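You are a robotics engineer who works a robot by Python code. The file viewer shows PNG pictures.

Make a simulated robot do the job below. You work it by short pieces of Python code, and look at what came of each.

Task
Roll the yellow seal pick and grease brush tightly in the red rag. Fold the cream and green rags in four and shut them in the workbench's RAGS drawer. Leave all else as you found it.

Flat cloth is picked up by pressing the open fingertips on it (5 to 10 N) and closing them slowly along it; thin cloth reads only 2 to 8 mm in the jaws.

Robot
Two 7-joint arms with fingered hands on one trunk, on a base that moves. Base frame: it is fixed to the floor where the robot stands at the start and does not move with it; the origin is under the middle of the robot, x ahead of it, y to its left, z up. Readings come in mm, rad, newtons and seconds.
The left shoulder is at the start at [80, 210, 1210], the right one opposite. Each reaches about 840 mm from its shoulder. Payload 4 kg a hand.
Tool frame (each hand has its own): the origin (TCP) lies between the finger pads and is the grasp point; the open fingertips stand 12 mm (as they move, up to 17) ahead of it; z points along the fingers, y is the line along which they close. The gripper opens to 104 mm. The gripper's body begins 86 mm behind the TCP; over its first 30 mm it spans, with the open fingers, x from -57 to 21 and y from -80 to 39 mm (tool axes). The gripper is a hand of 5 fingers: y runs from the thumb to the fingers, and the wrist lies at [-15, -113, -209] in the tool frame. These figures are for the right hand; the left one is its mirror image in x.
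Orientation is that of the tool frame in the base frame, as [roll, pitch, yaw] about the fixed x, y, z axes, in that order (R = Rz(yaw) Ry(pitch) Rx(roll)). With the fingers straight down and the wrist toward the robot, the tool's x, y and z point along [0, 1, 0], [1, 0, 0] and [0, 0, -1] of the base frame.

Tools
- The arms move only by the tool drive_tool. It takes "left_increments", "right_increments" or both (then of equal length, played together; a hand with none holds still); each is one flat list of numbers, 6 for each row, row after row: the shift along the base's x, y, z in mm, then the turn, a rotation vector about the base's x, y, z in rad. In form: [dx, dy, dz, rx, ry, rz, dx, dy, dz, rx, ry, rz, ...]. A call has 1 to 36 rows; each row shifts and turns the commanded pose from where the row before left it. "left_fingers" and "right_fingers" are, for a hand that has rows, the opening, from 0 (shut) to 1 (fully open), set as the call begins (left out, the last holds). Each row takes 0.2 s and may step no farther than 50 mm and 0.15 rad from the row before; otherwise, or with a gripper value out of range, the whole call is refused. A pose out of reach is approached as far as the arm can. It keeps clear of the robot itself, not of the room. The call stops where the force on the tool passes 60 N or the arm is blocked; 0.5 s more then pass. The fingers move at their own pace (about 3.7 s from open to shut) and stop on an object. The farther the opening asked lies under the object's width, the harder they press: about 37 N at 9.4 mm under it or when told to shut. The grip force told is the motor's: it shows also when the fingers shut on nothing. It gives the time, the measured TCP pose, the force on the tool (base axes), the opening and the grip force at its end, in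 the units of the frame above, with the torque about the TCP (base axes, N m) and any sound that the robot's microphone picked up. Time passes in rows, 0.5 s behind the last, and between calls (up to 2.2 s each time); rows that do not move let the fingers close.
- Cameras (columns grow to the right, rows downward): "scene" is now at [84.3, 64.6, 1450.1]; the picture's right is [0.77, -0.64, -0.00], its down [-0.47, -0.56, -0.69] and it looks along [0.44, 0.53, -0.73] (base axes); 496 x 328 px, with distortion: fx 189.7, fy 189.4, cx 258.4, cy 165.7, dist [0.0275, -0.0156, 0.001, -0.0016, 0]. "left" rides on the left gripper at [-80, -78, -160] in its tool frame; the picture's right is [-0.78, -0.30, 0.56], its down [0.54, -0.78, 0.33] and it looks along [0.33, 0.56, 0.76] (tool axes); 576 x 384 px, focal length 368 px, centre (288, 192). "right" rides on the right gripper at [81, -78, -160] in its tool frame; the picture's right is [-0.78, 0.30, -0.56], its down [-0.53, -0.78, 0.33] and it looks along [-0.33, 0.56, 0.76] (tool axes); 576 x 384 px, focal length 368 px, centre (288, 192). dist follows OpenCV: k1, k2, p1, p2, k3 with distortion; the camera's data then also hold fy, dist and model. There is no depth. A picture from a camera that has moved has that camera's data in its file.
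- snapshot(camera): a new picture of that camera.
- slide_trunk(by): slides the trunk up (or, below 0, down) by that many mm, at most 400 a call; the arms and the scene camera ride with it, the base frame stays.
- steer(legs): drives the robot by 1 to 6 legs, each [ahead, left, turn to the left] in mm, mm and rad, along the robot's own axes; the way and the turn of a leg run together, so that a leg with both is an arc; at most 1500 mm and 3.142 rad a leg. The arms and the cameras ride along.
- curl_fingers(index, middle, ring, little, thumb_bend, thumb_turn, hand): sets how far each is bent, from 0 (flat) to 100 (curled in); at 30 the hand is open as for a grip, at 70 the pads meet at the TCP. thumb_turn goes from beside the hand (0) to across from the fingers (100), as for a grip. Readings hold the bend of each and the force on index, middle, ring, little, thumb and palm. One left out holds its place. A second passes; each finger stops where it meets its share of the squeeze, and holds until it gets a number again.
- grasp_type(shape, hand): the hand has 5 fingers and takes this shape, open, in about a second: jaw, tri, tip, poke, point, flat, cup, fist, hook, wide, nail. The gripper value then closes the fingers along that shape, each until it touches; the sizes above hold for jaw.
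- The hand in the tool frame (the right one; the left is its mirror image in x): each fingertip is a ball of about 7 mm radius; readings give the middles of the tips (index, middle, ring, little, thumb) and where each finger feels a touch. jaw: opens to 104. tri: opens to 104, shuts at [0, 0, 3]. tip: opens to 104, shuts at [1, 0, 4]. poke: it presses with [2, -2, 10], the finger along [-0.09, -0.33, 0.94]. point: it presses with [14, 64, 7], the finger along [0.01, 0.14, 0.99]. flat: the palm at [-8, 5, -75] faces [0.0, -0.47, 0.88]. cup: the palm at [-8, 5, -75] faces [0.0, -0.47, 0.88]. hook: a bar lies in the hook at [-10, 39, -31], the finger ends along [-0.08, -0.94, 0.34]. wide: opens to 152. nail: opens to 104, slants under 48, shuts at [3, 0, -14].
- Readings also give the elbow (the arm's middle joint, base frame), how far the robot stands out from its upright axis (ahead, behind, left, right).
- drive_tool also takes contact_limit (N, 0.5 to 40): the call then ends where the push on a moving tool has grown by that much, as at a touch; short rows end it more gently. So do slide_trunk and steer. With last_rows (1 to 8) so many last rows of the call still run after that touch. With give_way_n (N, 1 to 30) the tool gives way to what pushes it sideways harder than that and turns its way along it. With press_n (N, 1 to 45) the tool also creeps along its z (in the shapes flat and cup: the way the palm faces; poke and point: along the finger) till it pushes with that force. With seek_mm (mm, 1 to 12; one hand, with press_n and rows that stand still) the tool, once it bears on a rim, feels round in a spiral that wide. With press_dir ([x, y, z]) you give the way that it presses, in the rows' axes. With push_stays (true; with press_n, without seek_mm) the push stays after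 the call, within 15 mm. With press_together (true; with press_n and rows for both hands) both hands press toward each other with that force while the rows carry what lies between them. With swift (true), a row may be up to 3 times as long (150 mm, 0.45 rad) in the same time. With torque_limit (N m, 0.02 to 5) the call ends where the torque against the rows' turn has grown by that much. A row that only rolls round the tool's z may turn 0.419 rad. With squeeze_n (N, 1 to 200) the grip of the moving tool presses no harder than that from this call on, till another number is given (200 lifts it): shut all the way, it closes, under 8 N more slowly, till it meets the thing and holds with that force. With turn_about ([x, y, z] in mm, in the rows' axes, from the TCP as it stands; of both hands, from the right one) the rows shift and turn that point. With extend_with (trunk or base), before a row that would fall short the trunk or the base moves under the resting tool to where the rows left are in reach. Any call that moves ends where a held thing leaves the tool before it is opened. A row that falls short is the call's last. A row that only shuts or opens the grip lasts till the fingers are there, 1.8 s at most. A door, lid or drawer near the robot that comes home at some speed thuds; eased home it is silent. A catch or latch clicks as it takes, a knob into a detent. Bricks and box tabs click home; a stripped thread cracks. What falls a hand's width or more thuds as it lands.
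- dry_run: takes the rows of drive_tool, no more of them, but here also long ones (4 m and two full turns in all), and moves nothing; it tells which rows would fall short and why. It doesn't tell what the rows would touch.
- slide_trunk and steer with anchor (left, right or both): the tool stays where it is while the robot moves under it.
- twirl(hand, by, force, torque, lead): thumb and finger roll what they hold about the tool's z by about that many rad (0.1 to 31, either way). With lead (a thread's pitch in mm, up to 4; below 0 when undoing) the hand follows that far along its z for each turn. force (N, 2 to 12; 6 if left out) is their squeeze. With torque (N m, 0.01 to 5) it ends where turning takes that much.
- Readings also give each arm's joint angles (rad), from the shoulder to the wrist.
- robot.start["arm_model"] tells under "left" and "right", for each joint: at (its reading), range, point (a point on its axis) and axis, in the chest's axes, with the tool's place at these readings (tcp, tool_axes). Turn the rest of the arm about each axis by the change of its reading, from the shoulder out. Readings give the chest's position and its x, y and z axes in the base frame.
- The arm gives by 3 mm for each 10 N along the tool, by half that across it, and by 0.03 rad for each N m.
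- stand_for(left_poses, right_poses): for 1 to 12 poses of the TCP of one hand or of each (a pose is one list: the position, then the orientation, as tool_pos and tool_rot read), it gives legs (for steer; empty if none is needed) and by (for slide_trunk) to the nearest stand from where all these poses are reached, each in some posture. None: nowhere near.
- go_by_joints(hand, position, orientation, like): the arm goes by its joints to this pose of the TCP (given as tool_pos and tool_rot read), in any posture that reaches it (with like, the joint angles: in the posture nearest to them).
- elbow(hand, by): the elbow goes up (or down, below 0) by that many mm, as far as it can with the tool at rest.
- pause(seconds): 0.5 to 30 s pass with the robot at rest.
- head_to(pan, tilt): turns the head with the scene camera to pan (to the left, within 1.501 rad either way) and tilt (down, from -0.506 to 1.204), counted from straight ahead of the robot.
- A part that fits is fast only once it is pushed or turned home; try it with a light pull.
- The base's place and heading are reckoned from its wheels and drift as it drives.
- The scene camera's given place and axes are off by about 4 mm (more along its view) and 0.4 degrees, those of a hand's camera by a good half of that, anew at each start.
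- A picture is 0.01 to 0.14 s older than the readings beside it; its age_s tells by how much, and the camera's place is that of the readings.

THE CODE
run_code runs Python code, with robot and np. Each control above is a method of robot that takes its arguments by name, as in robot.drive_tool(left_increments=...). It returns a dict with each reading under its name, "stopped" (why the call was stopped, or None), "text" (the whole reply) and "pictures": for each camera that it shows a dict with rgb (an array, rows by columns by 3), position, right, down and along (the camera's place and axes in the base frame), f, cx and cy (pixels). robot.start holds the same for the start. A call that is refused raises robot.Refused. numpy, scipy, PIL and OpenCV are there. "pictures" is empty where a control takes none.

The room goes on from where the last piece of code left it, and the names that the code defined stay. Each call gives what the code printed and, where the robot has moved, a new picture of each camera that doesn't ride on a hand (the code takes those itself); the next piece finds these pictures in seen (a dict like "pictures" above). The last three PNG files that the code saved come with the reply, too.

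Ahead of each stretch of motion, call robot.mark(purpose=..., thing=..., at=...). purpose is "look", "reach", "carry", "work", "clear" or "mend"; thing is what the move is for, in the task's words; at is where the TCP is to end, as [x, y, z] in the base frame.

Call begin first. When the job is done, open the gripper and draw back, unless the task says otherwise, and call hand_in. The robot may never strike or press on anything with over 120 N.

Request:
begin()

```text
The code runs in /workdir/runs/start0.
t: 0.0
left_tool_pos: [298.6, 344.2, 1105.2]
left_tool_rot: [-3.14, 0.0, 1.571]
left_contact_force: [0.0, 0.0, 0.0]
left_moment: [0.0, 0.0, 0.0]
left_gripper_width: 103.6
left_finger_force: 0.1
left_shape: jaw
left_bend: [30.0, 30.0, 30.0, 30.0, 30.0, 97.0]
left_finger forces: [0.0, 0.0, 0.0, 0.1, 0.0, 0.0]
left_fingertips: [[-5.7, 57.8, 2.8], [10.9, 58.3, 3.7], [28.3, 60.0, -0.3], [42.2, 56.2, -18.3], [-0.2, -59.6, 2.3]]
left_joint angles: [-1.494, -1.162, 2.499, 2.3, 1.522, -1.943, 0.372]
left_elbow: [48.0, 477.0, 1076.0]
right_tool_pos: [493.1, 17.5, 1066.1]
right_tool_rot: [-3.14, 0.002, 1.571]
right_contact_force: [0.0, 0.0, 0.0]
right_moment: [0.0, 0.0, 0.0]
right_gripper_width: 103.6
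right_finger_force: 0.1
right_shape: jaw
right_bend: [30.0, 30.0, 30.0, 30.0, 30.0, 97.0]
right_finger forces: [0.1, 0.0, 0.0, 0.0, 0.1, 0.0]
right_fingertips: [[5.5, 58.8, 3.1], [-11.7, 58.9, 4.0], [-27.9, 59.3, 0.6], [-43.0, 57.5, -19.3], [-0.5, -58.5, 1.7]]
right_joint angles: [-1.166, 1.103, 0.763, 1.679, -0.97, -1.689, -0.063]
right_elbow: [170.0, 36.0, 1062.0]
trunk travel left (down, up): [-585.0, 255.0]
robot x, y, heading: [1.5, 0.3, 0.002]
stands out: [570.0, 270.0, 540.0, 290.0]
chest position: [2.1, 2.2, 1209.5]
chest axes: [[1.0, 0.0, -0.0016], [0.0, 1.0, -0.0018], [0.0016, 0.0018, 1.0]]
head pan, tilt: [0.874, 0.813]
at 0 s; pictures: scene
```

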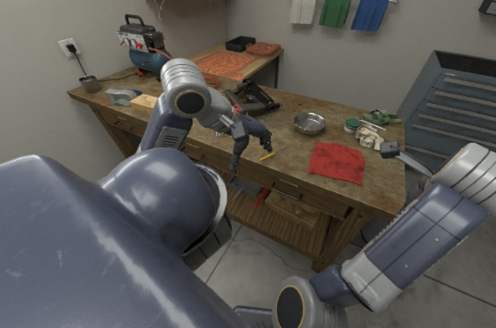

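```python
import numpy as np, cv2
from PIL import Image
print(robot.start.keys())
for k,v in robot.start['pictures']['scene'].items():
    if k!='rgb': print(k,v)
print(robot.start['arm_model'])
print([m for m in dir(robot) if not m.startswith('_')])
def save(p,name,scale=2,crop=None):
    im=p['rgb'] if isinstance(p,dict) else p
    if crop: im=im[crop[1]:crop[3],crop[0]:crop[2]]
    im=cv2.resize(np.ascontiguousarray(im),None,fx=scale,fy=scale,interpolation=cv2.INTER_CUBIC)
    Image.fromarray(im).save(name)
save(robot.start['pictures']['scene'],'s0.png',3)
r=robot.snapshot(camera='left'); print(r.keys()); L0=r['pictures']['left']; save(L0,'l0.png',2)
r=robot.snapshot(camera='right'); R0=r['pictures']['right']; save(R0,'r0.png',2)
print({k:v for k,v in L0.items() if k!='rgb'})
```

```text
dict_keys(['stopped', 'text', 't', 'left_tool_pos', 'left_tool_rot', 'left_contact_force', 'left_moment', 'left_gripper_width', 'left_finger_force', 'left_shape', 'left_bend', 'left_finger forces', 'left_fingertips', 'left_joint angles', 'left_elbow', 'right_tool_pos', 'right_tool_rot', 'right_contact_force', 'right_moment', 'right_gripper_width', 'right_finger_force', 'right_shape', 'right_bend', 'right_finger forces', 'right_fingertips', 'right_joint angles', 'right_elbow', 'trunk travel left (down, up)', 'robot x, y, heading', 'stands out', 'chest position', 'chest axes', 'head pan, tilt', 'pictures', 'arm_model'])
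position [  84.3   64.6 1450.1]
right [ 7.667e-01 -6.420e-01 -1.000e-04]
down [-0.4677 -0.5584 -0.6851]
along [ 0.4398  0.5253 -0.7284]
f 189.7
cx 258.4
cy 165.7
fy 189.4
dist [ 0.0275 -0.0156  0.001  -0.0016  0.    ]
model radial
age_s 0.026
{'left': {'at': [-1.4947, -1.16204, 2.49879, 2.29999, 1.52245, -1.94273, 0.37123], 'range': [[-1.8675, 1.8675], [-1.15192, 2.16421], [-2.56563, 2.56563], [0.03491, 2.56563], [-2.86234, 2.86234], [-2.00713, 2.00713], [-3.00197, 3.00197]], 'point': [[77.9, 207.7, 70.6], [78.0, 207.8, 0.6], [71.8, 290.2, -35.0], [45.8, 475.3, -132.9], [84.6, 424.1, -58.8], [181.1, 354.7, 107.0], [223.3, 354.8, 51.2]], 'axis': [[-0.0016, -0.0018, 1.0], [-0.9971, -0.0761, -0.0018], [0.0692, -0.9157, 0.3959], [0.8171, -0.1757, -0.5491], [-0.4729, 0.3405, -0.8127], [-0.2898, -0.9311, -0.2215], [-0.6034, -0.0018, 0.7974]], 'slides': [False, False, False, False, False, False, False], 'tcp': [295.0, 340.2, -102.0], 'tool_axes': [[0.0006, 1.0, 0.0028], [1.0, -0.0006, 0.002], [0.002, 0.0028, -1.0]]}, 'right': {'at': [-1.16518, 1.10392, 0.76236, 1.67866, -0.96953, -1.6893, -0.06213], 'range': [[-1.8675, 1.8675], [-1.15192, 2.16421], [-2.56563, 2.56563], [0.03491, 2.56563], [-2.86234, 2.86234], [-2.00713, 2.00713], [-3.00197, 3.00197]], 'point': [[77.9, -212.3, 69.8], [78.0, -212.2, -0.2], [109.8, -138.3, -40.5], [168.7, 33.7, -147.5], [229.1, 11.2, -73.6], [375.9, -1.6, 67.5], [418.1, -1.6, 11.6]], 'axis': [[0.0016, 0.0018, -1.0], [0.9188, -0.3947, 0.0008], [0.3531, 0.8213, -0.4481], [0.5428, -0.57, -0.6168], [0.7195, -0.0631, 0.6916], [-0.0501, -0.998, -0.039], [0.6028, 0.0009, -0.7979]], 'slides': [False, False, False, False, False, False, False], 'tcp': [489.7, 13.6, -141.6], 'tool_axes': [[0.0005, 1.0, 0.0015], [1.0, -0.0005, 0.0012], [0.0012, 0.0015, -1.0]]}}
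['Refused', 'start']
dict_keys(['stopped', 'text', 'taken', 'pictures'])
{'position': array([ 220.8,  263.7, 1265.5]), 'right': array([-0.2982, -0.7762, -0.5556]), 'down': array([-0.7763,  0.5359, -0.3321]), 'along': array([ 0.5554,  0.3322, -0.7623]), 'f': 367.5, 'cx': 288.0, 'cy': 192.0, 'age_s': 0.027}
at 0 s; pictures: s0.png, l0.png, r0.png
```

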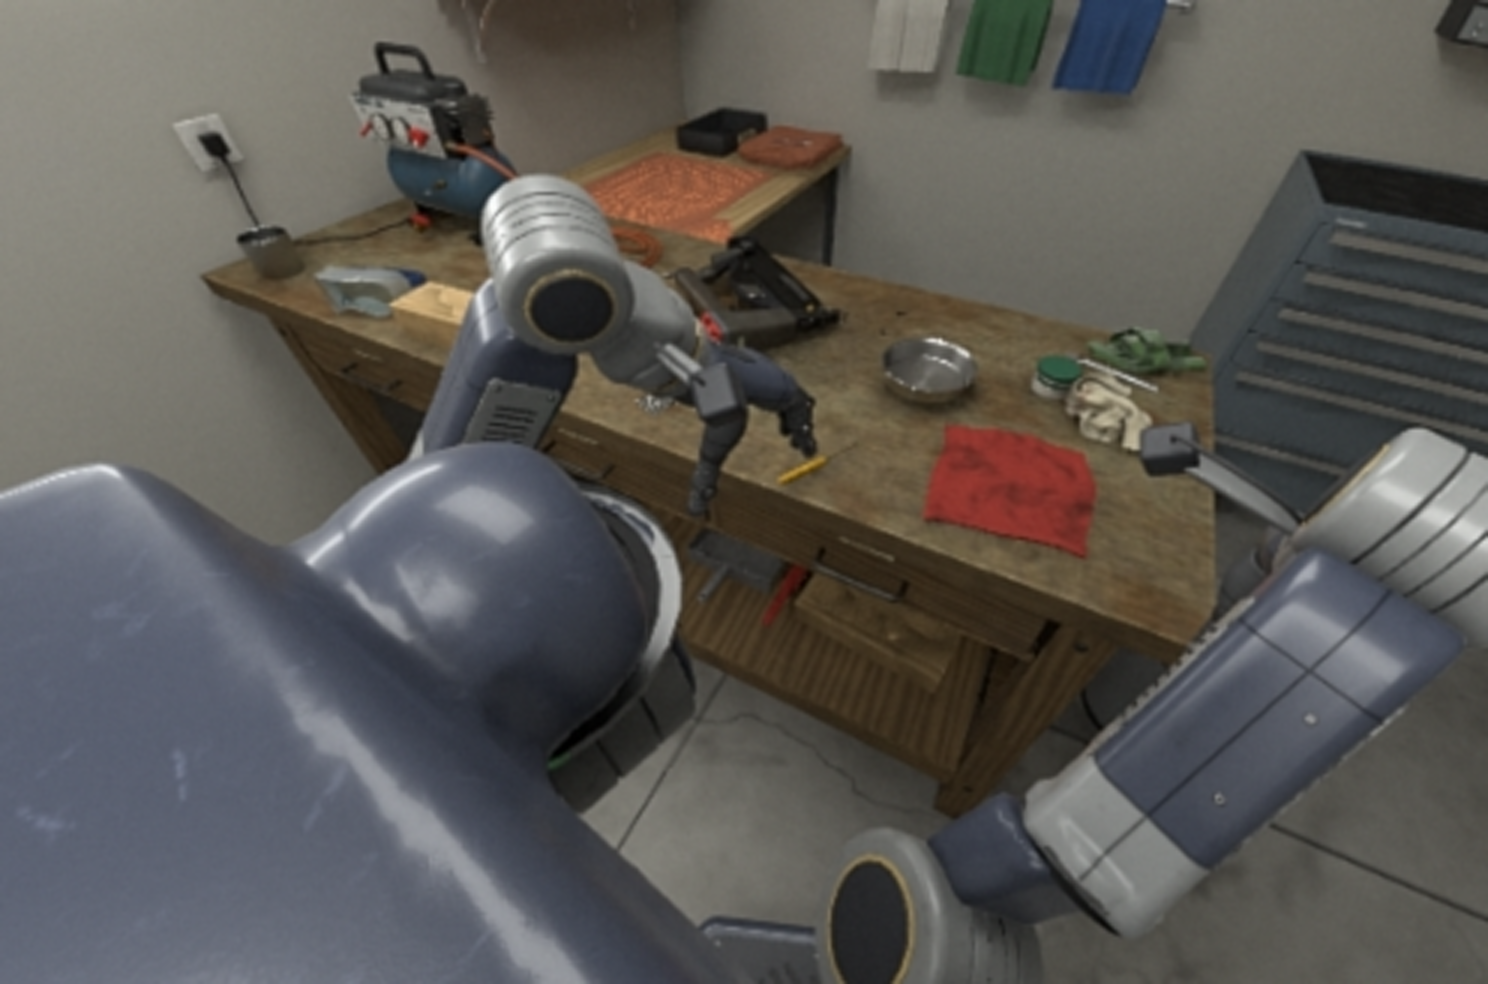

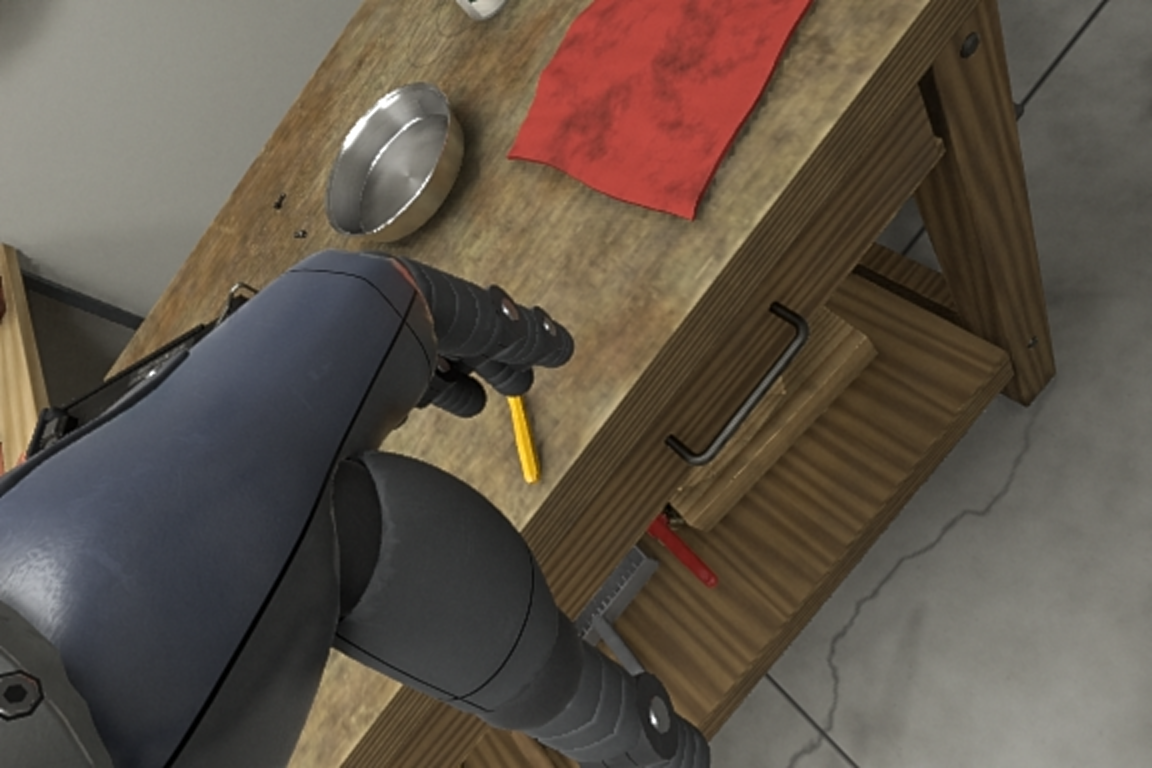

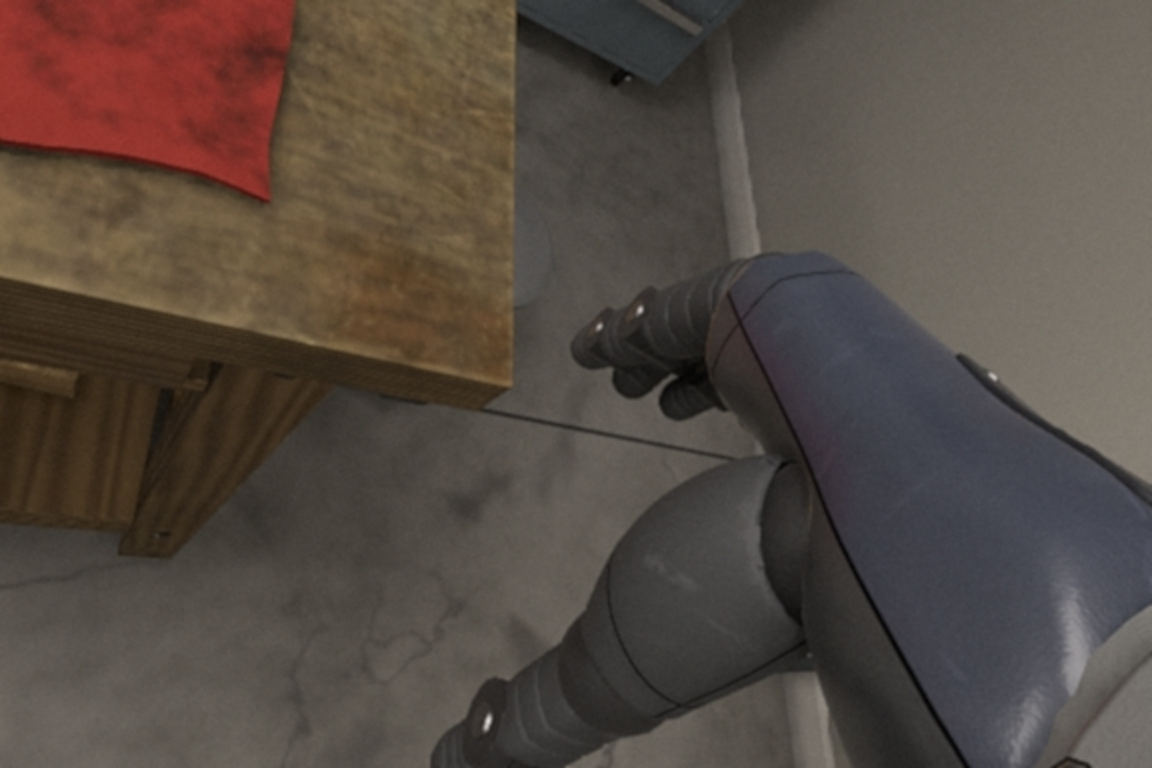

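```python
S0=robot.start['pictures']['scene']
def Kd(p):
    K=np.array([[p['f'],0,p['cx']],[0,p.get('fy',p['f']),p['cy']],[0,0,1.]])
    d=np.array(p.get('dist',np.zeros(5)),float)
    return K,d
def Rc(p): return np.array([p['right'],p['down'],p['along']],float)
def ray(p,u,v):
    K,d=Kd(p)
    n=cv2.undistortPoints(np.array([[[u,v]]],float),K,d)[0,0]
    r=Rc(p).T@np.array([n[0],n[1],1.]); return np.array(p['position'],float),r/np.linalg.norm(r)
def onz(p,u,v,z):
    o,r=ray(p,u,v); return o+r*(z-o[2])/r[2]
def onplane(p,u,v,pt,n):
    o,r=ray(p,u,v); n=np.array(n,float); return o+r*((np.array(pt)-o)@n)/(r@n)
def proj(p,X):
    K,d=Kd(p); X=np.array(X,float).reshape(-1,3)
    c=(X-np.array(p['position']))@Rc(p).T
    x=c[:,0]/c[:,2]; y=c[:,1]/c[:,2]; r2=x*x+y*y
    k=1+d[0]*r2+d[1]*r2*r2+d[4]*r2**3
    xd=x*k+2*d[2]*x*y+d[3]*(r2+2*x*x); yd=y*k+d[2]*(r2+2*y*y)+2*d[3]*x*y
    uv=np.stack([K[0,0]*xd+K[0,2],K[1,1]*yd+K[1,2]],1)
    uv[(c[:,2]<=0)|(r2>3.5)]=-1e4
    return uv
def tri(*obs):
    A=np.zeros((3,3));b=np.zeros(3);rs=[]
    for p,u,v in obs:
        o,r=ray(p,u,v); M=np.eye(3)-np.outer(r,r); A+=M;b+=M@o; rs.append((o,M))
    X=np.linalg.solve(A,b)
    return X.round(1),[round(float(np.linalg.norm(M@(X-o))),1) for o,M in rs]
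def ortho(p,z,x0,x1,y0,y1,res=1.0,name=None,grid=50):
    # picture: up = +x, left = +y
    xs=np.arange(x1,x0,-res); ys=np.arange(y1,y0,-res)
    X,Y=np.meshgrid(xs,ys,indexing='ij')
    uv=proj(p,np.stack([X.ravel(),Y.ravel(),np.full(X.size,z)],1)).astype(np.float32)
    im=cv2.remap(np.ascontiguousarray(p['rgb']),uv[:,0].reshape(X.shape),uv[:,1].reshape(X.shape),cv2.INTER_CUBIC)
    raw=im.copy()
    if grid:
        ov=im.copy()
        for x in range(int(np.ceil(x0/grid)*grid),int(x1),grid):
            r=int((x1-x)/res); cv2.line(ov,(0,r),(im.shape[1],r),(0,255,255),1)
        for y in range(int(np.ceil(y0/grid)*grid),int(y1),grid):
            c=int((y1-y)/res); cv2.line(ov,(c,0),(c,im.shape[0]),(0,255,255),1)
        im=cv2.addWeighted(ov,0.3,im,0.7,0)
        for x in range(int(np.ceil(x0/grid)*grid),int(x1),grid):
            cv2.putText(im,str(x),(2,int((x1-x)/res)-2),0,0.4,(255,255,0),1)
        for y in range(int(np.ceil(y0/grid)*grid),int(y1),grid):
            cv2.putText(im,str(y),(int((y1-y)/res)+2,12),0,0.4,(255,255,0),1)
    if name: Image.fromarray(im).save(name)
    return im
print('rag near-left',tri((S0,924/3,518/3),(L0,694/2,219/2)))
print('rag far-left',tri((S0,947/3,427/3),(L0,508/2,156/2)))
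print('rag near-right',tri((S0,1086/3,556/3),(R0,270/2,201/2)))
print('pick end',tri((S0,780/3,482/3),(L0,532/2,482/2)))
print('handle R',tri((S0,903/3,585/3),(L0,776/2,307/2)))
print('handle L',tri((S0,820/3,551/3),(L0,672/2,441/2)))
```

```text
rag near-left (array([524.4, 302.6, 918.7]), [0.6, 0.6])
rag far-left (array([692.2, 399.1, 915.3]), [2.1, 2.1])
rag near-right (array([634.6, 142.8, 906.3]), [2.7, 2.7])
pick end (array([431.6, 467.5, 915.3]), [1.7, 1.7])
handle R (array([516.6, 298.8, 789.6]), [4.3, 4.3])
handle L (array([464.9, 412.5, 796.1]), [4.3, 4.3])
at 0 s; pictures: none, as the robot has not moved
```

```python
ortho(S0,913,0,1400,-200,1700,res=1.5,name='o0.png',grid=100)
save(S0,'c1.png',8,(300,95,420,195))
save(S0,'c2.png',7,(90,100,320,230))
```

```text
at 0 s; pictures: o0.png, c1.png, c2.png
```

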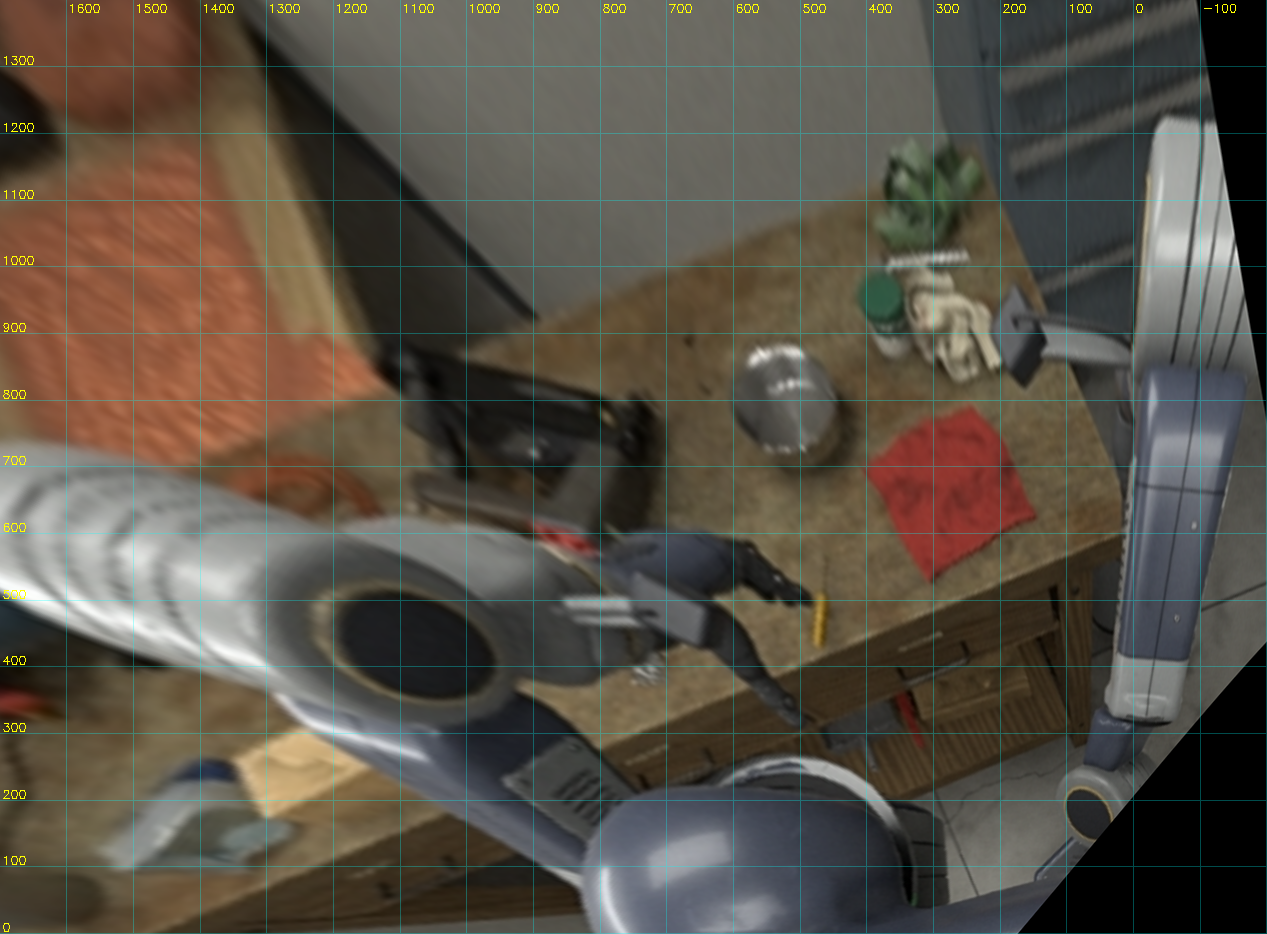

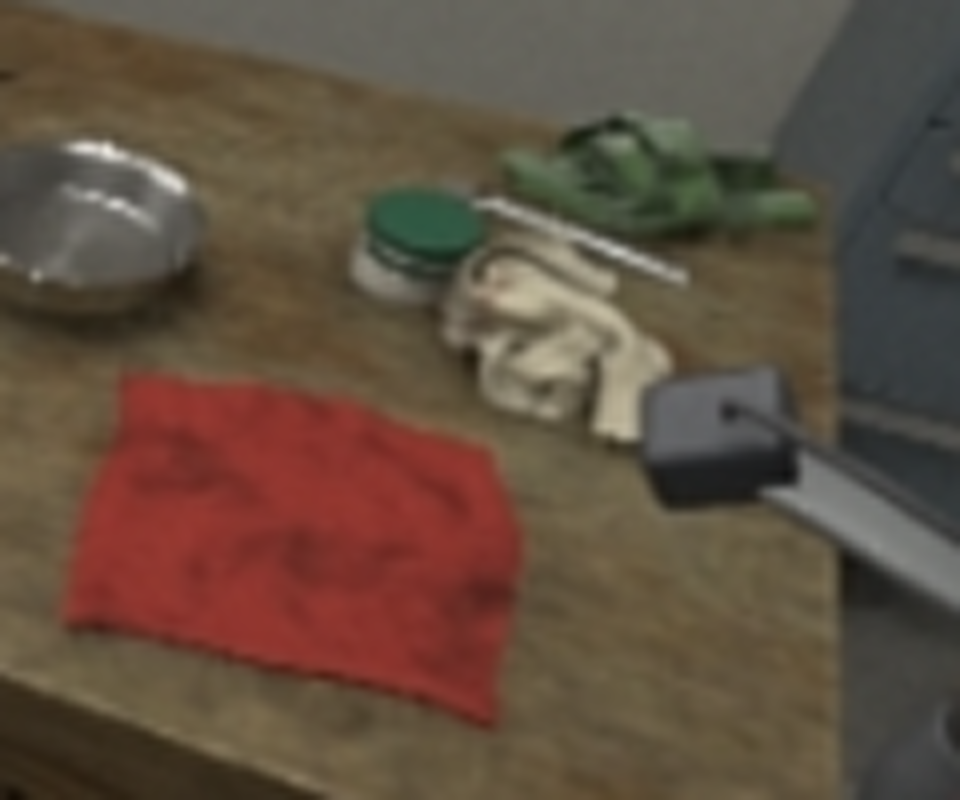

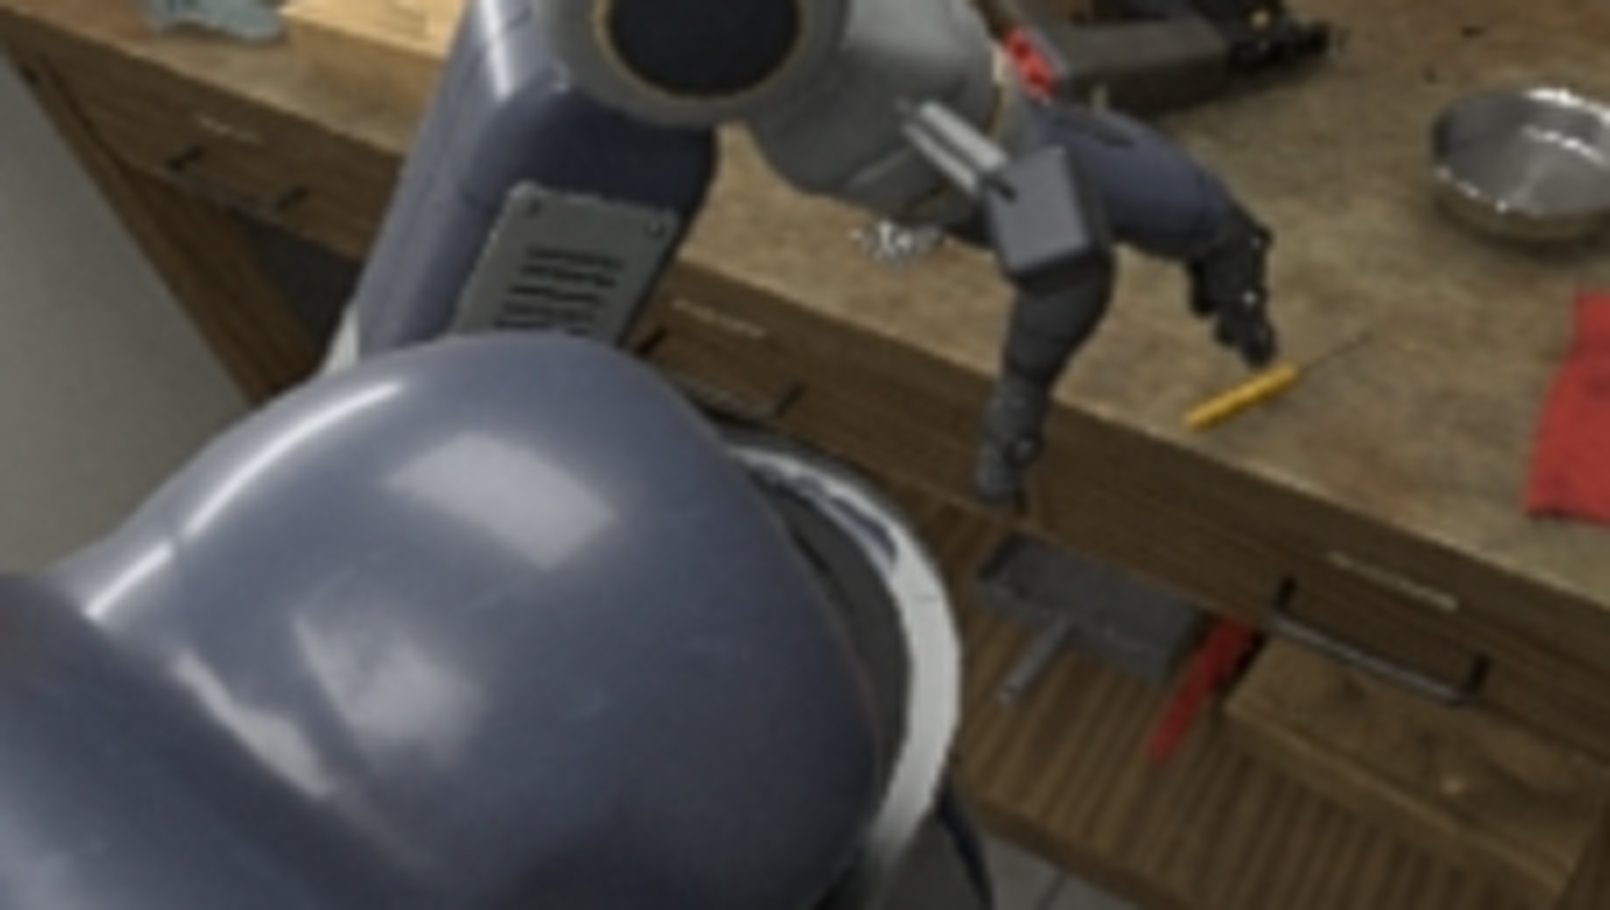

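```python
import time
ZT=913
for nm,p,u,v in [('FR scene',S0,1213/3,618/3),('FR right',R0,512/2,386/2),('front right cam',R0,0,277/2),('side right cam',R0,515/2,0),('FL',S0,203/3,276/3),('BR',S0,1212/3,354/3),('L edge1',L0,935/2,0),('L edge2',L0,520/2,530/2),('back',S0,830/3,267/3)]:
    print(nm,onz(p,u,v,ZT).round())
def rect(p,o,ex,ey,w,h,res,name=None):
    a=np.arange(0,w,res);b=np.arange(0,h,res);A,B=np.meshgrid(a,b)
    X=np.array(o)[None]+A.reshape(-1,1)*np.array(ex)+B.reshape(-1,1)*np.array(ey)
    uv=proj(p,X).astype(np.float32)
    im=cv2.remap(np.ascontiguousarray(p['rgb']),uv[:,0].reshape(A.shape),uv[:,1].reshape(A.shape),cv2.INTER_CUBIC)
    if name: Image.fromarray(im).save(name)
    return im
th=np.radians(22.5);U=np.array([np.cos(th),np.sin(th),0]);V=np.array([-np.sin(th),np.cos(th),0]);Z=np.array([0,0,1.])
im=rect(S0,U*590+V*1500+Z*950,-V,-Z,1750,300,1.0)
im=np.clip(im.astype(float)*2,0,255).astype(np.uint8);Image.fromarray(im).save('front.png')
```

```text
FR scene [655.  14. 913.]
FR right [619.  -6. 913.]
front right cam [534. 193. 913.]
side right cam [876. 102. 913.]
FL [ -77. 1656.  913.]
BR [1185.  234.  913.]
L edge1 [555. 130. 913.]
L edge2 [411. 487. 913.]
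back [920. 884. 913.]
at 0 s; pictures: front.png
```

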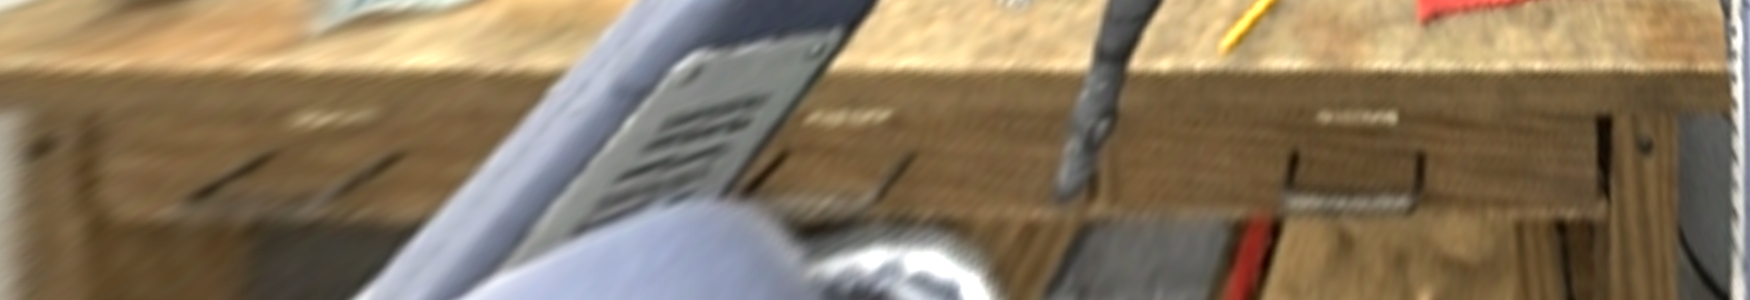

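```python
from scipy.spatial.transform import Rotation as Rot, Slerp
from scipy.optimize import least_squares
np.set_printoptions(suppress=True,precision=3,linewidth=160)
BM=np.stack([U,V,Z],1)   # bench->base
def B(u,v,z): return BM@np.array([u,v,z],float)
def toB(X): return (BM.T@np.array(X,float))
print('wall', [toB(onz(R0,u/2,v/2,0)).round() for u,v in [(708,45),(728,250),(792,760)]])
print('base bit',[onz(S0,702/3,922/3,z).round() for z in (100,200,300,400,600)])
print('leg foot',toB(onz(R0,120/2,553/2,0)).round(),toB(onz(R0,172/2,556/2,0)).round(), toB(onz(L0,1030/2,405/2,0)).round())
AM=robot.start['arm_model']
def fk(h,q):
    m=AM[h]; R=np.eye(3); t=np.zeros(3); pts=[]
    for i in range(7):
        p=np.array(m['point'][i]); a=np.array(m['axis'][i]); a=a/np.linalg.norm(a)
        pts.append(R@p+t)
        Ri=Rot.from_rotvec(a*(q[i]-m['at'][i])).as_matrix()
        t=t+R@(p-Ri@p); R=R@Ri
    return R@np.array(m['tcp'])+t, R@np.array(m['tool_axes']).T, np.array(pts)
for h in ('left','right'):
    p,R,pts=fk(h,AM[h]['at']); print(p+robot.start['chest position'],robot.start[h+'_tool_pos'])
RD=np.array([[0,1,0],[1,0,0],[0,0,-1.]]).T
def ori(yaw=0,pitch=0,roll=0):
    # bench frame; yaw to the left, pitch>0: fingers swing forward/up, roll about hand's forward axis
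    return Rot.from_euler('z',yaw,degrees=True).as_matrix()@Rot.from_euler('x',roll,degrees=True).as_matrix()@Rot.from_euler('y',-pitch,degrees=True).as_matrix()@RD
def ik_all(h,p,R,n=40,seed=0):
    rng=np.random.default_rng(seed); lim=np.array(AM[h]['range']); out=[]
    for k in range(n):
        q0=lim[:,0]+(lim[:,1]-lim[:,0])*rng.uniform(0.1,0.9,7)
        def f(q):
            a,b,_=fk(h,q); return np.r_[(a-p)/100,Rot.from_matrix(b@R.T).as_rotvec(),0.003*((q-lim.mean(1))/(lim[:,1]-lim[:,0])*2)**3]
        s=least_squares(f,q0,bounds=(lim[:,0],lim[:,1]),max_nfev=60)
        if np.linalg.norm(s.fun[:6])<0.005:
            out.append((np.min(np.minimum(s.x-lim[:,0],lim[:,1]-s.x)),s.x,fk(h,s.x)[2][3]))
    out.sort(key=lambda a:-a[0]); return out
for h,p,R in [('left',(380,230,-290),ori(-90)),('left',(400,60,-290),ori(-45)),('right',(400,-80,-290),ori(45)),('right',(400,-80,-290),ori(0))]:
    print(h,p)
    for m,q,e in ik_all(h,np.array(p,float),R,12)[:5]: print('  ',round(m,2),q.round(2),e.round())
```

```text
wall [array([ 2358., -1468.,     0.]), array([ 1564., -1446.,     0.]), array([  267., -1455.,     0.])]
base bit [array([ 82., 277., 100.]), array([ 82., 261., 200.]), array([ 82., 246., 300.]), array([ 82., 230., 400.]), array([ 83., 198., 600.])]
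leg foot [ 613. -124.    0.] [ 614. -189.    0.] [ 614. -131.    0.]
[ 297.1  342.4 1107.5] [298.6, 344.2, 1105.2]
[ 491.8   15.8 1067.9] [493.1, 17.5, 1066.1]
left (380, 230, -290)
   0.56 [ 1.31  1.14 -1.52  1.75 -1.39  1.44  1.97] [ 129.  476. -126.]
   0.56 [ 1.31  1.21 -1.58  1.75 -1.33  1.36  1.95] [ 131.  485. -104.]
   0.5 [ 1.3   1.06 -1.45  1.75 -1.46  1.51  1.98] [ 128.  465. -147.]
   0.45 [ 1.3   1.02 -1.41  1.75  1.64 -1.56 -1.16] [ 128.  457. -160.]
   0.24 [ 1.22  0.81 -1.18  1.75 -1.68  1.77  1.98] [ 133.  414. -211.]
left (400, 60, -290)
   0.49 [ 0.8   1.52 -1.89  2.07 -2.21  0.78 -2.4 ] [272. 437.  -9.]
   0.49 [-1.29  1.37  1.81  2.07 -0.63 -1.51 -1.67] [141. -81. -54.]
   0.43 [ 0.71  0.43 -1.1   2.07  0.56 -1.58 -0.1 ] [ 155.  297. -276.]
   0.3 [-0.03  0.23 -0.21  2.07  0.37 -1.71 -0.37] [ 129.  211. -296.]
   0.29 [-0.11  0.23 -0.13  2.07  0.35 -1.72 -0.39] [ 128.  206. -296.]
right (400, -80, -290)
   0.48 [ 0.86  1.54 -1.91  2.08 -2.18  0.75 -2.45] [ 259. -452.   -3.]
   0.47 [-1.24  1.38  1.82  2.08 -0.64 -1.54 -1.72] [157.  73. -52.]
   0.45 [ 0.83  0.47 -1.18  2.08  0.62 -1.56 -0.11] [ 151. -319. -271.]
   0.27 [-0.04  0.22 -0.14  2.08  0.38 -1.74 -0.43] [ 126. -213. -297.]
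   0.27 [-0.09  0.22 -0.08  2.08  0.38 -1.74 -0.44] [ 125. -209. -297.]
right (400, -80, -290)
   0.42 [ 0.53  1.57 -1.94  2.14 -2.44  1.37 -1.33] [ 327. -380.    6.]
   0.41 [ 1.46 -0.64 -1.69  2.14 -0.65 -1.45 -0.15] [  39.  -38. -242.]
   0.29 [-0.7   0.18  0.2   2.14 -0.33 -1.72  0.34] [ 101. -187. -299.]
   0.28 [-1.59  1.46  1.89  2.14 -0.85 -0.86 -0.81] [ 53.  86. -25.]
   0.25 [ 0.34  1.91 -2.19  2.14  0.82 -1.1   2.12] [ 335. -321.  111.]
at 0 s; pictures: none, as the robot has not moved
```

```python
ST=dict(robot.start)
def upd(r):
    for k,v in r.items():
        if k not in('pictures','text'): ST[k]=v
    return r
def pos(h): return toB(ST[h+'_tool_pos'])
def rot(h): return BM.T@Rot.from_euler('xyz',ST[h+'_tool_rot']).as_matrix()
def rep(r=None,hs=('left','right')):
    if r is not None and r.get('stopped'): print('STOPPED',r['stopped'])
    for h in hs:
        print(h,'p',pos(h).round(1),'z',rot(h)[:,2].round(2),'y',rot(h)[:,1].round(2),'F',toB(ST[h+'_contact_force']).round(1),'w',ST[h+'_gripper_width'],'gf',ST[h+'_finger_force'],'ff',ST[h+'_finger forces'],'elb',toB(ST[h+'_elbow']).round(),'q',np.round(ST[h+'_joint angles'],2))
def mark(purpose,thing,at): robot.mark(purpose=purpose,thing=thing,at=[float(a) for a in B(*at)])
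def camB(p):
    q=dict(p)
    for k in('position','right','down','along'): q[k]=toB(p[k])
    return q
def snap(c): return camB(robot.snapshot(camera=c)['pictures'][c])
def basepose():
    x,y,t=ST['robot x, y, heading']; b=toB([x,y,0]); return b[0],b[1],t-th
def leg_to(u,v,hd):
    u0,v0,h0=basepose(); d=np.array([u-u0,v-v0]); c,s=np.cos(h0),np.sin(h0); d=np.array([c*d[0]+s*d[1],-s*d[0]+c*d[1]]); t=hd-h0
    if abs(t)>1e-3:
        A=np.array([[np.sin(t)/t,-(1-np.cos(t))/t],[(1-np.cos(t))/t,np.sin(t)/t]]); d=np.linalg.solve(A,d)
    return [float(d[0]),float(d[1]),float(t)]
S0b,L0b,R0b=camB(S0),camB(L0),camB(R0)
lg=leg_to(220,40,0); print(lg)
mark('reach','yellow seal pick',(520,384,1105))
r=upd(robot.steer(legs=[lg])); print(r['text'])
r=upd(robot.head_to(pan=0.0,tilt=0.85)); rep(r); print(basepose())
S1=snap('scene');L1=snap('left');R1=snap('right')
save(S1,'s.png',3);save(L1,'l.png',2);save(R1,'r.png',2)
```

```text
[207.8408882538239, 82.46670969229143, 0.39069908169872414]
t: 2.2
left_tool_pos: [330.7, 552.7, 1104.6]
left_tool_rot: [-3.138, 0.003, 1.958]
left_contact_force: [0.3, 0.0, -0.7]
left_moment: [-0.11, -0.03, 0.14]
left_gripper_width: 103.6
left_finger_force: 0.1
left_shape: jaw
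left_bend: [30.0, 30.0, 30.0, 30.0, 30.0, 97.0]
left_finger forces: [0.1, 0.1, 0.0, 0.0, 0.0, 0.0]
left_fingertips: [[-5.7, 57.8, 2.8], [10.9, 58.3, 3.7], [28.3, 60.0, -0.3], [42.2, 56.2, -18.3], [-0.2, -59.6, 2.3]]
left_joint angles: [-1.496, -1.162, 2.498, 2.299, 1.524, -1.943, 0.374]
left_elbow: [47.0, 580.0, 1076.0]
right_tool_pos: [634.5, 324.5, 1065.6]
right_tool_rot: [-3.136, 0.004, 1.958]
right_contact_force: [1.3, 0.5, 0.0]
right_moment: [-0.25, 0.07, 0.01]
right_gripper_width: 103.6
right_finger_force: 0.1
right_shape: jaw
right_bend: [30.0, 30.0, 30.0, 30.0, 30.0, 97.0]
right_finger forces: [0.0, 0.0, 0.1, 0.0, 0.0, 0.0]
right_fingertips: [[5.5, 58.8, 3.1], [-11.7, 58.9, 4.0], [-27.9, 59.3, 0.6], [-43.0, 57.5, -19.3], [-0.5, -58.5, 1.7]]
right_joint angles: [-1.164, 1.105, 0.761, 1.676, -0.97, -1.689, -0.063]
right_elbow: [328.0, 218.0, 1062.0]
trunk travel left (down, up): [-585.0, 255.0]
robot x, y, heading: [181.7, 120.6, 0.388]
stands out: [570.0, 270.0, 540.0, 290.0]
chest position: [185.5, 124.2, 1209.5]
chest axes: [[0.9254, 0.379, -0.0028], [-0.379, 0.9254, -0.0024], [0.0016, 0.0033, 1.0]]
head pan, tilt: [0.874, 0.813]
left p [ 515.5  383.5 1105.3] z [-0. -0. -1.] y [ 1.   -0.01 -0.  ] F [0.6 0.2 0.4] w 103.6 gf 0.1 ff [0.1, 0.0, 0.1, 0.1, 0.0, 0.0] elb [ 265.  518. 1076.] q [-1.5  -1.16  2.5   2.3   1.52 -1.94  0.37]
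right p [ 708.8   56.5 1066.4] z [-0. -0. -1.] y [ 1.   -0.01 -0.  ] F [2.1 0.3 0.5] w 103.6 gf 0.0 ff [0.0, 0.0, 0.0, 0.0, 0.0, 0.0] elb [ 386.   76. 1062.] q [-1.16  1.1   0.76  1.68 -0.97 -1.69 -0.06]
(np.float64(214.0205330005306), np.float64(41.88629196012437), np.float64(-0.004699081698724128))
at 4 s; pictures: scene, s.png, l.png, r.png
```

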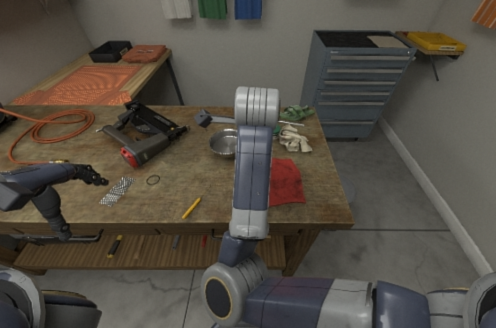

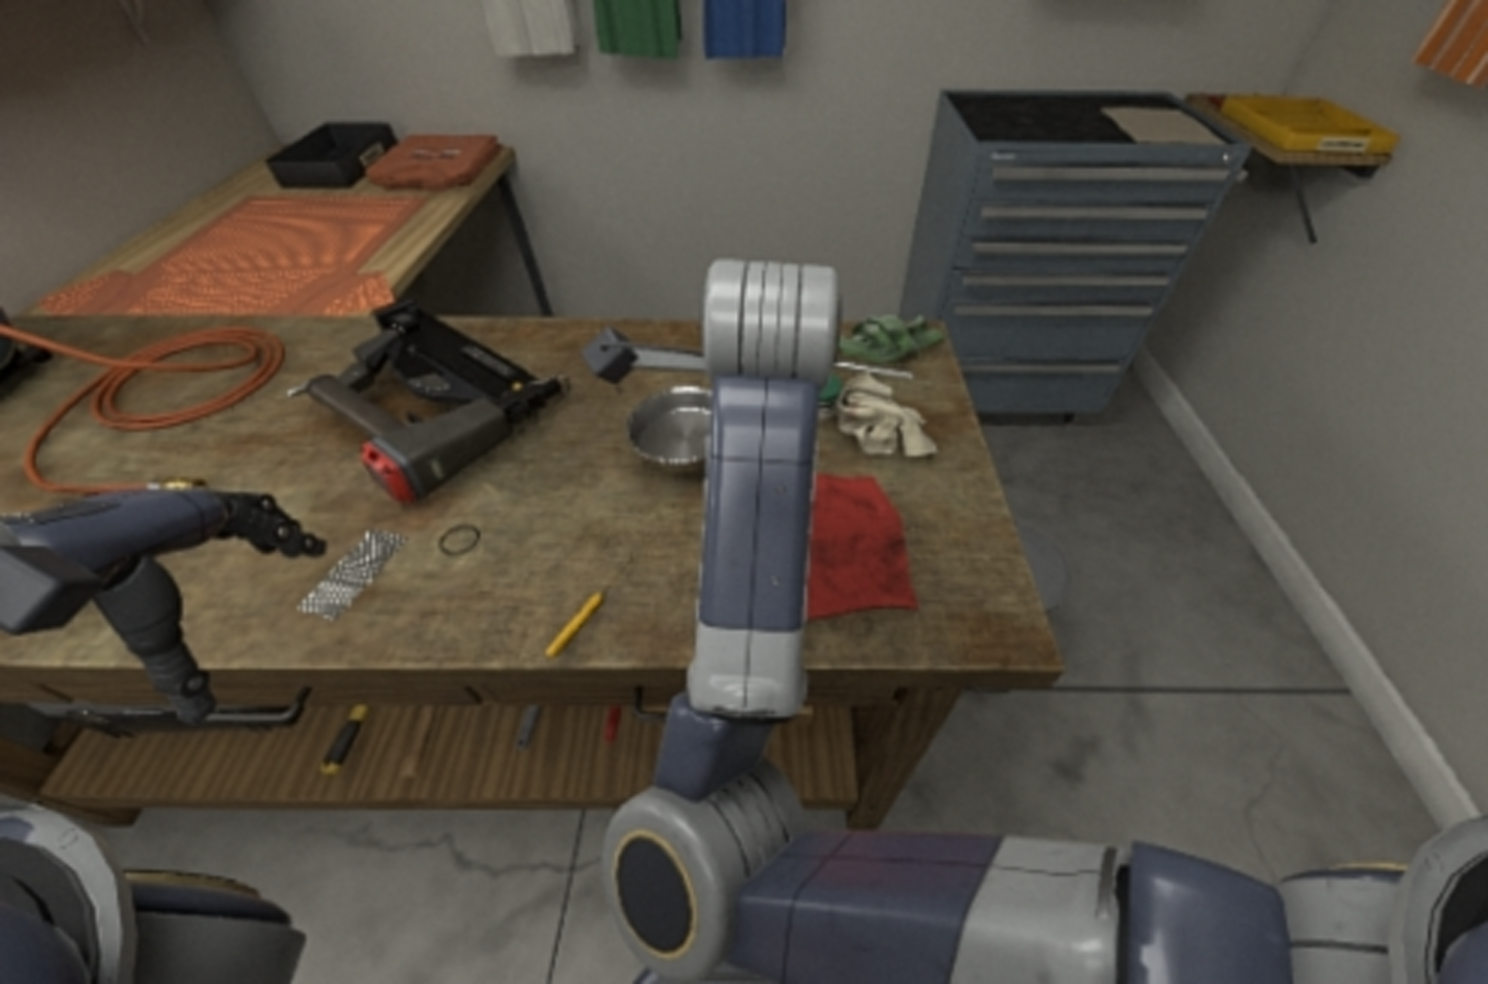

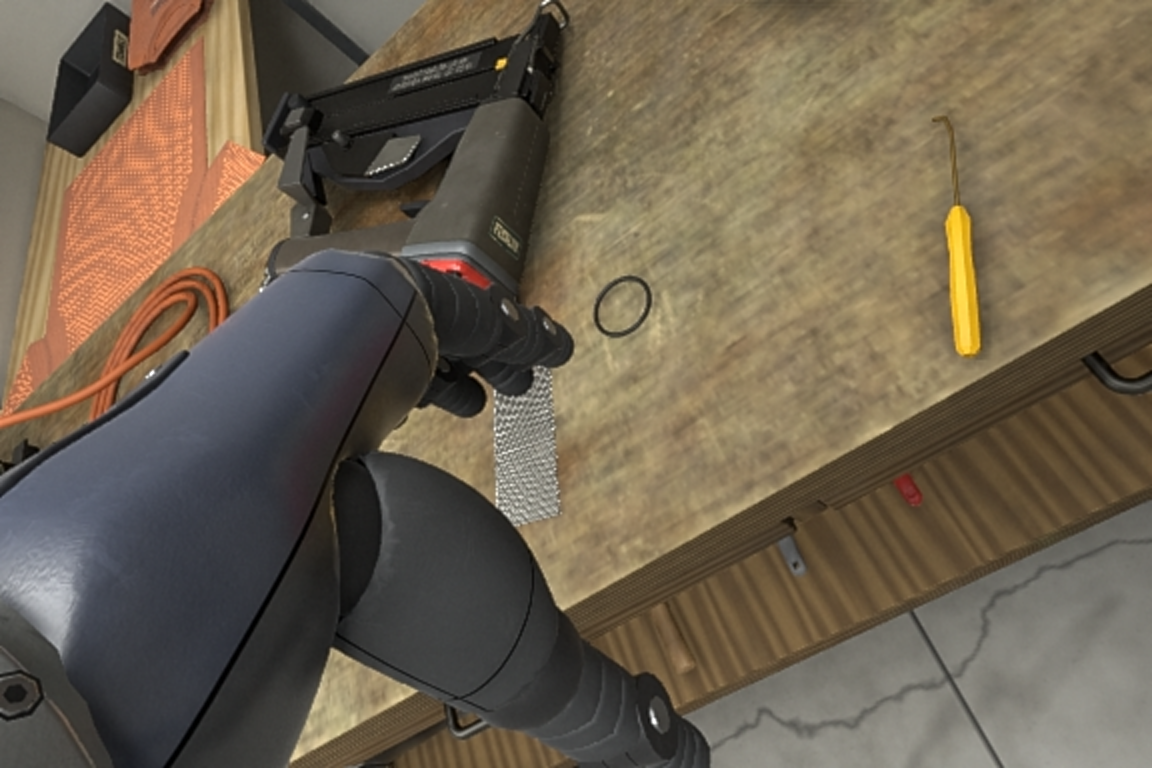

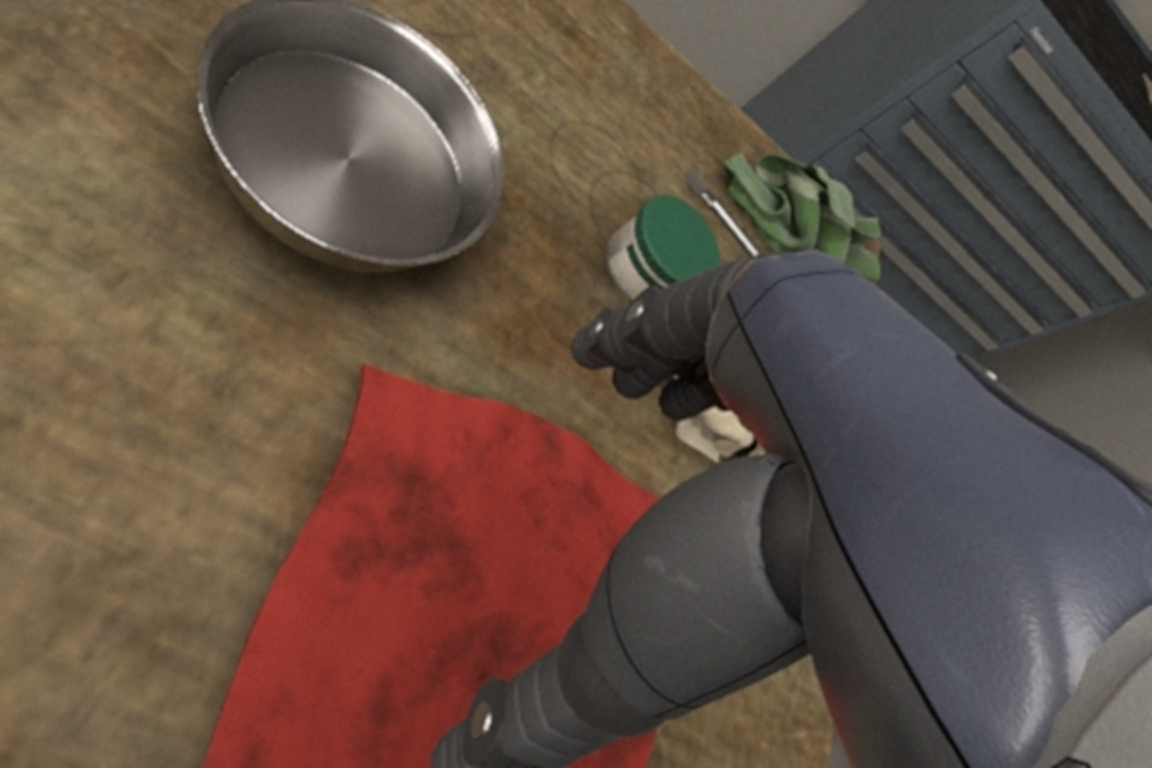

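```python
print('pick butt',tri((S1,549/3,655/3),(L1,967/2,354/2)), 'pick neck',tri((S1,600/3,595/3),(L1,958/2,207/2)))
print('rag far-left',onz(R1,364/2,365/2,914), onz(L0b,508/2,156/2,914))
print('oring',tri((S1,460/3,540/3),(L1,623/2,306/2)))
print('pick', [onz(L1,u/2,v/2,z).round(1) for u,v,z in [(967,354,919),(958,207,919),(945,118,916),(933,121,916)]])
ortho(S1,914,540,1220,-280,480,res=0.7,name='a.png')
ortho(R1,914,540,1220,-280,480,res=0.7,name='b.png')
ortho(L1,914,540,900,100,560,res=0.5,name='c.png')
```

```text
pick butt (array([584.1, 267.7, 910.6]), [1.3, 1.3]) pick neck (array([651.2, 229.8, 913.7]), [1.2, 1.2])
rag far-left [798.111 102.771 914.   ] [797.615 103.862 914.   ]
oring (array([729.7, 408.7, 907.8]), [1.5, 1.5])
pick [array([579.2, 268.8, 919. ]), array([646.6, 231.1, 919. ]), array([697.5, 206.9, 916. ]), array([700.3, 211.8, 916. ])]
at 4 s; pictures: a.png, b.png, c.png
```

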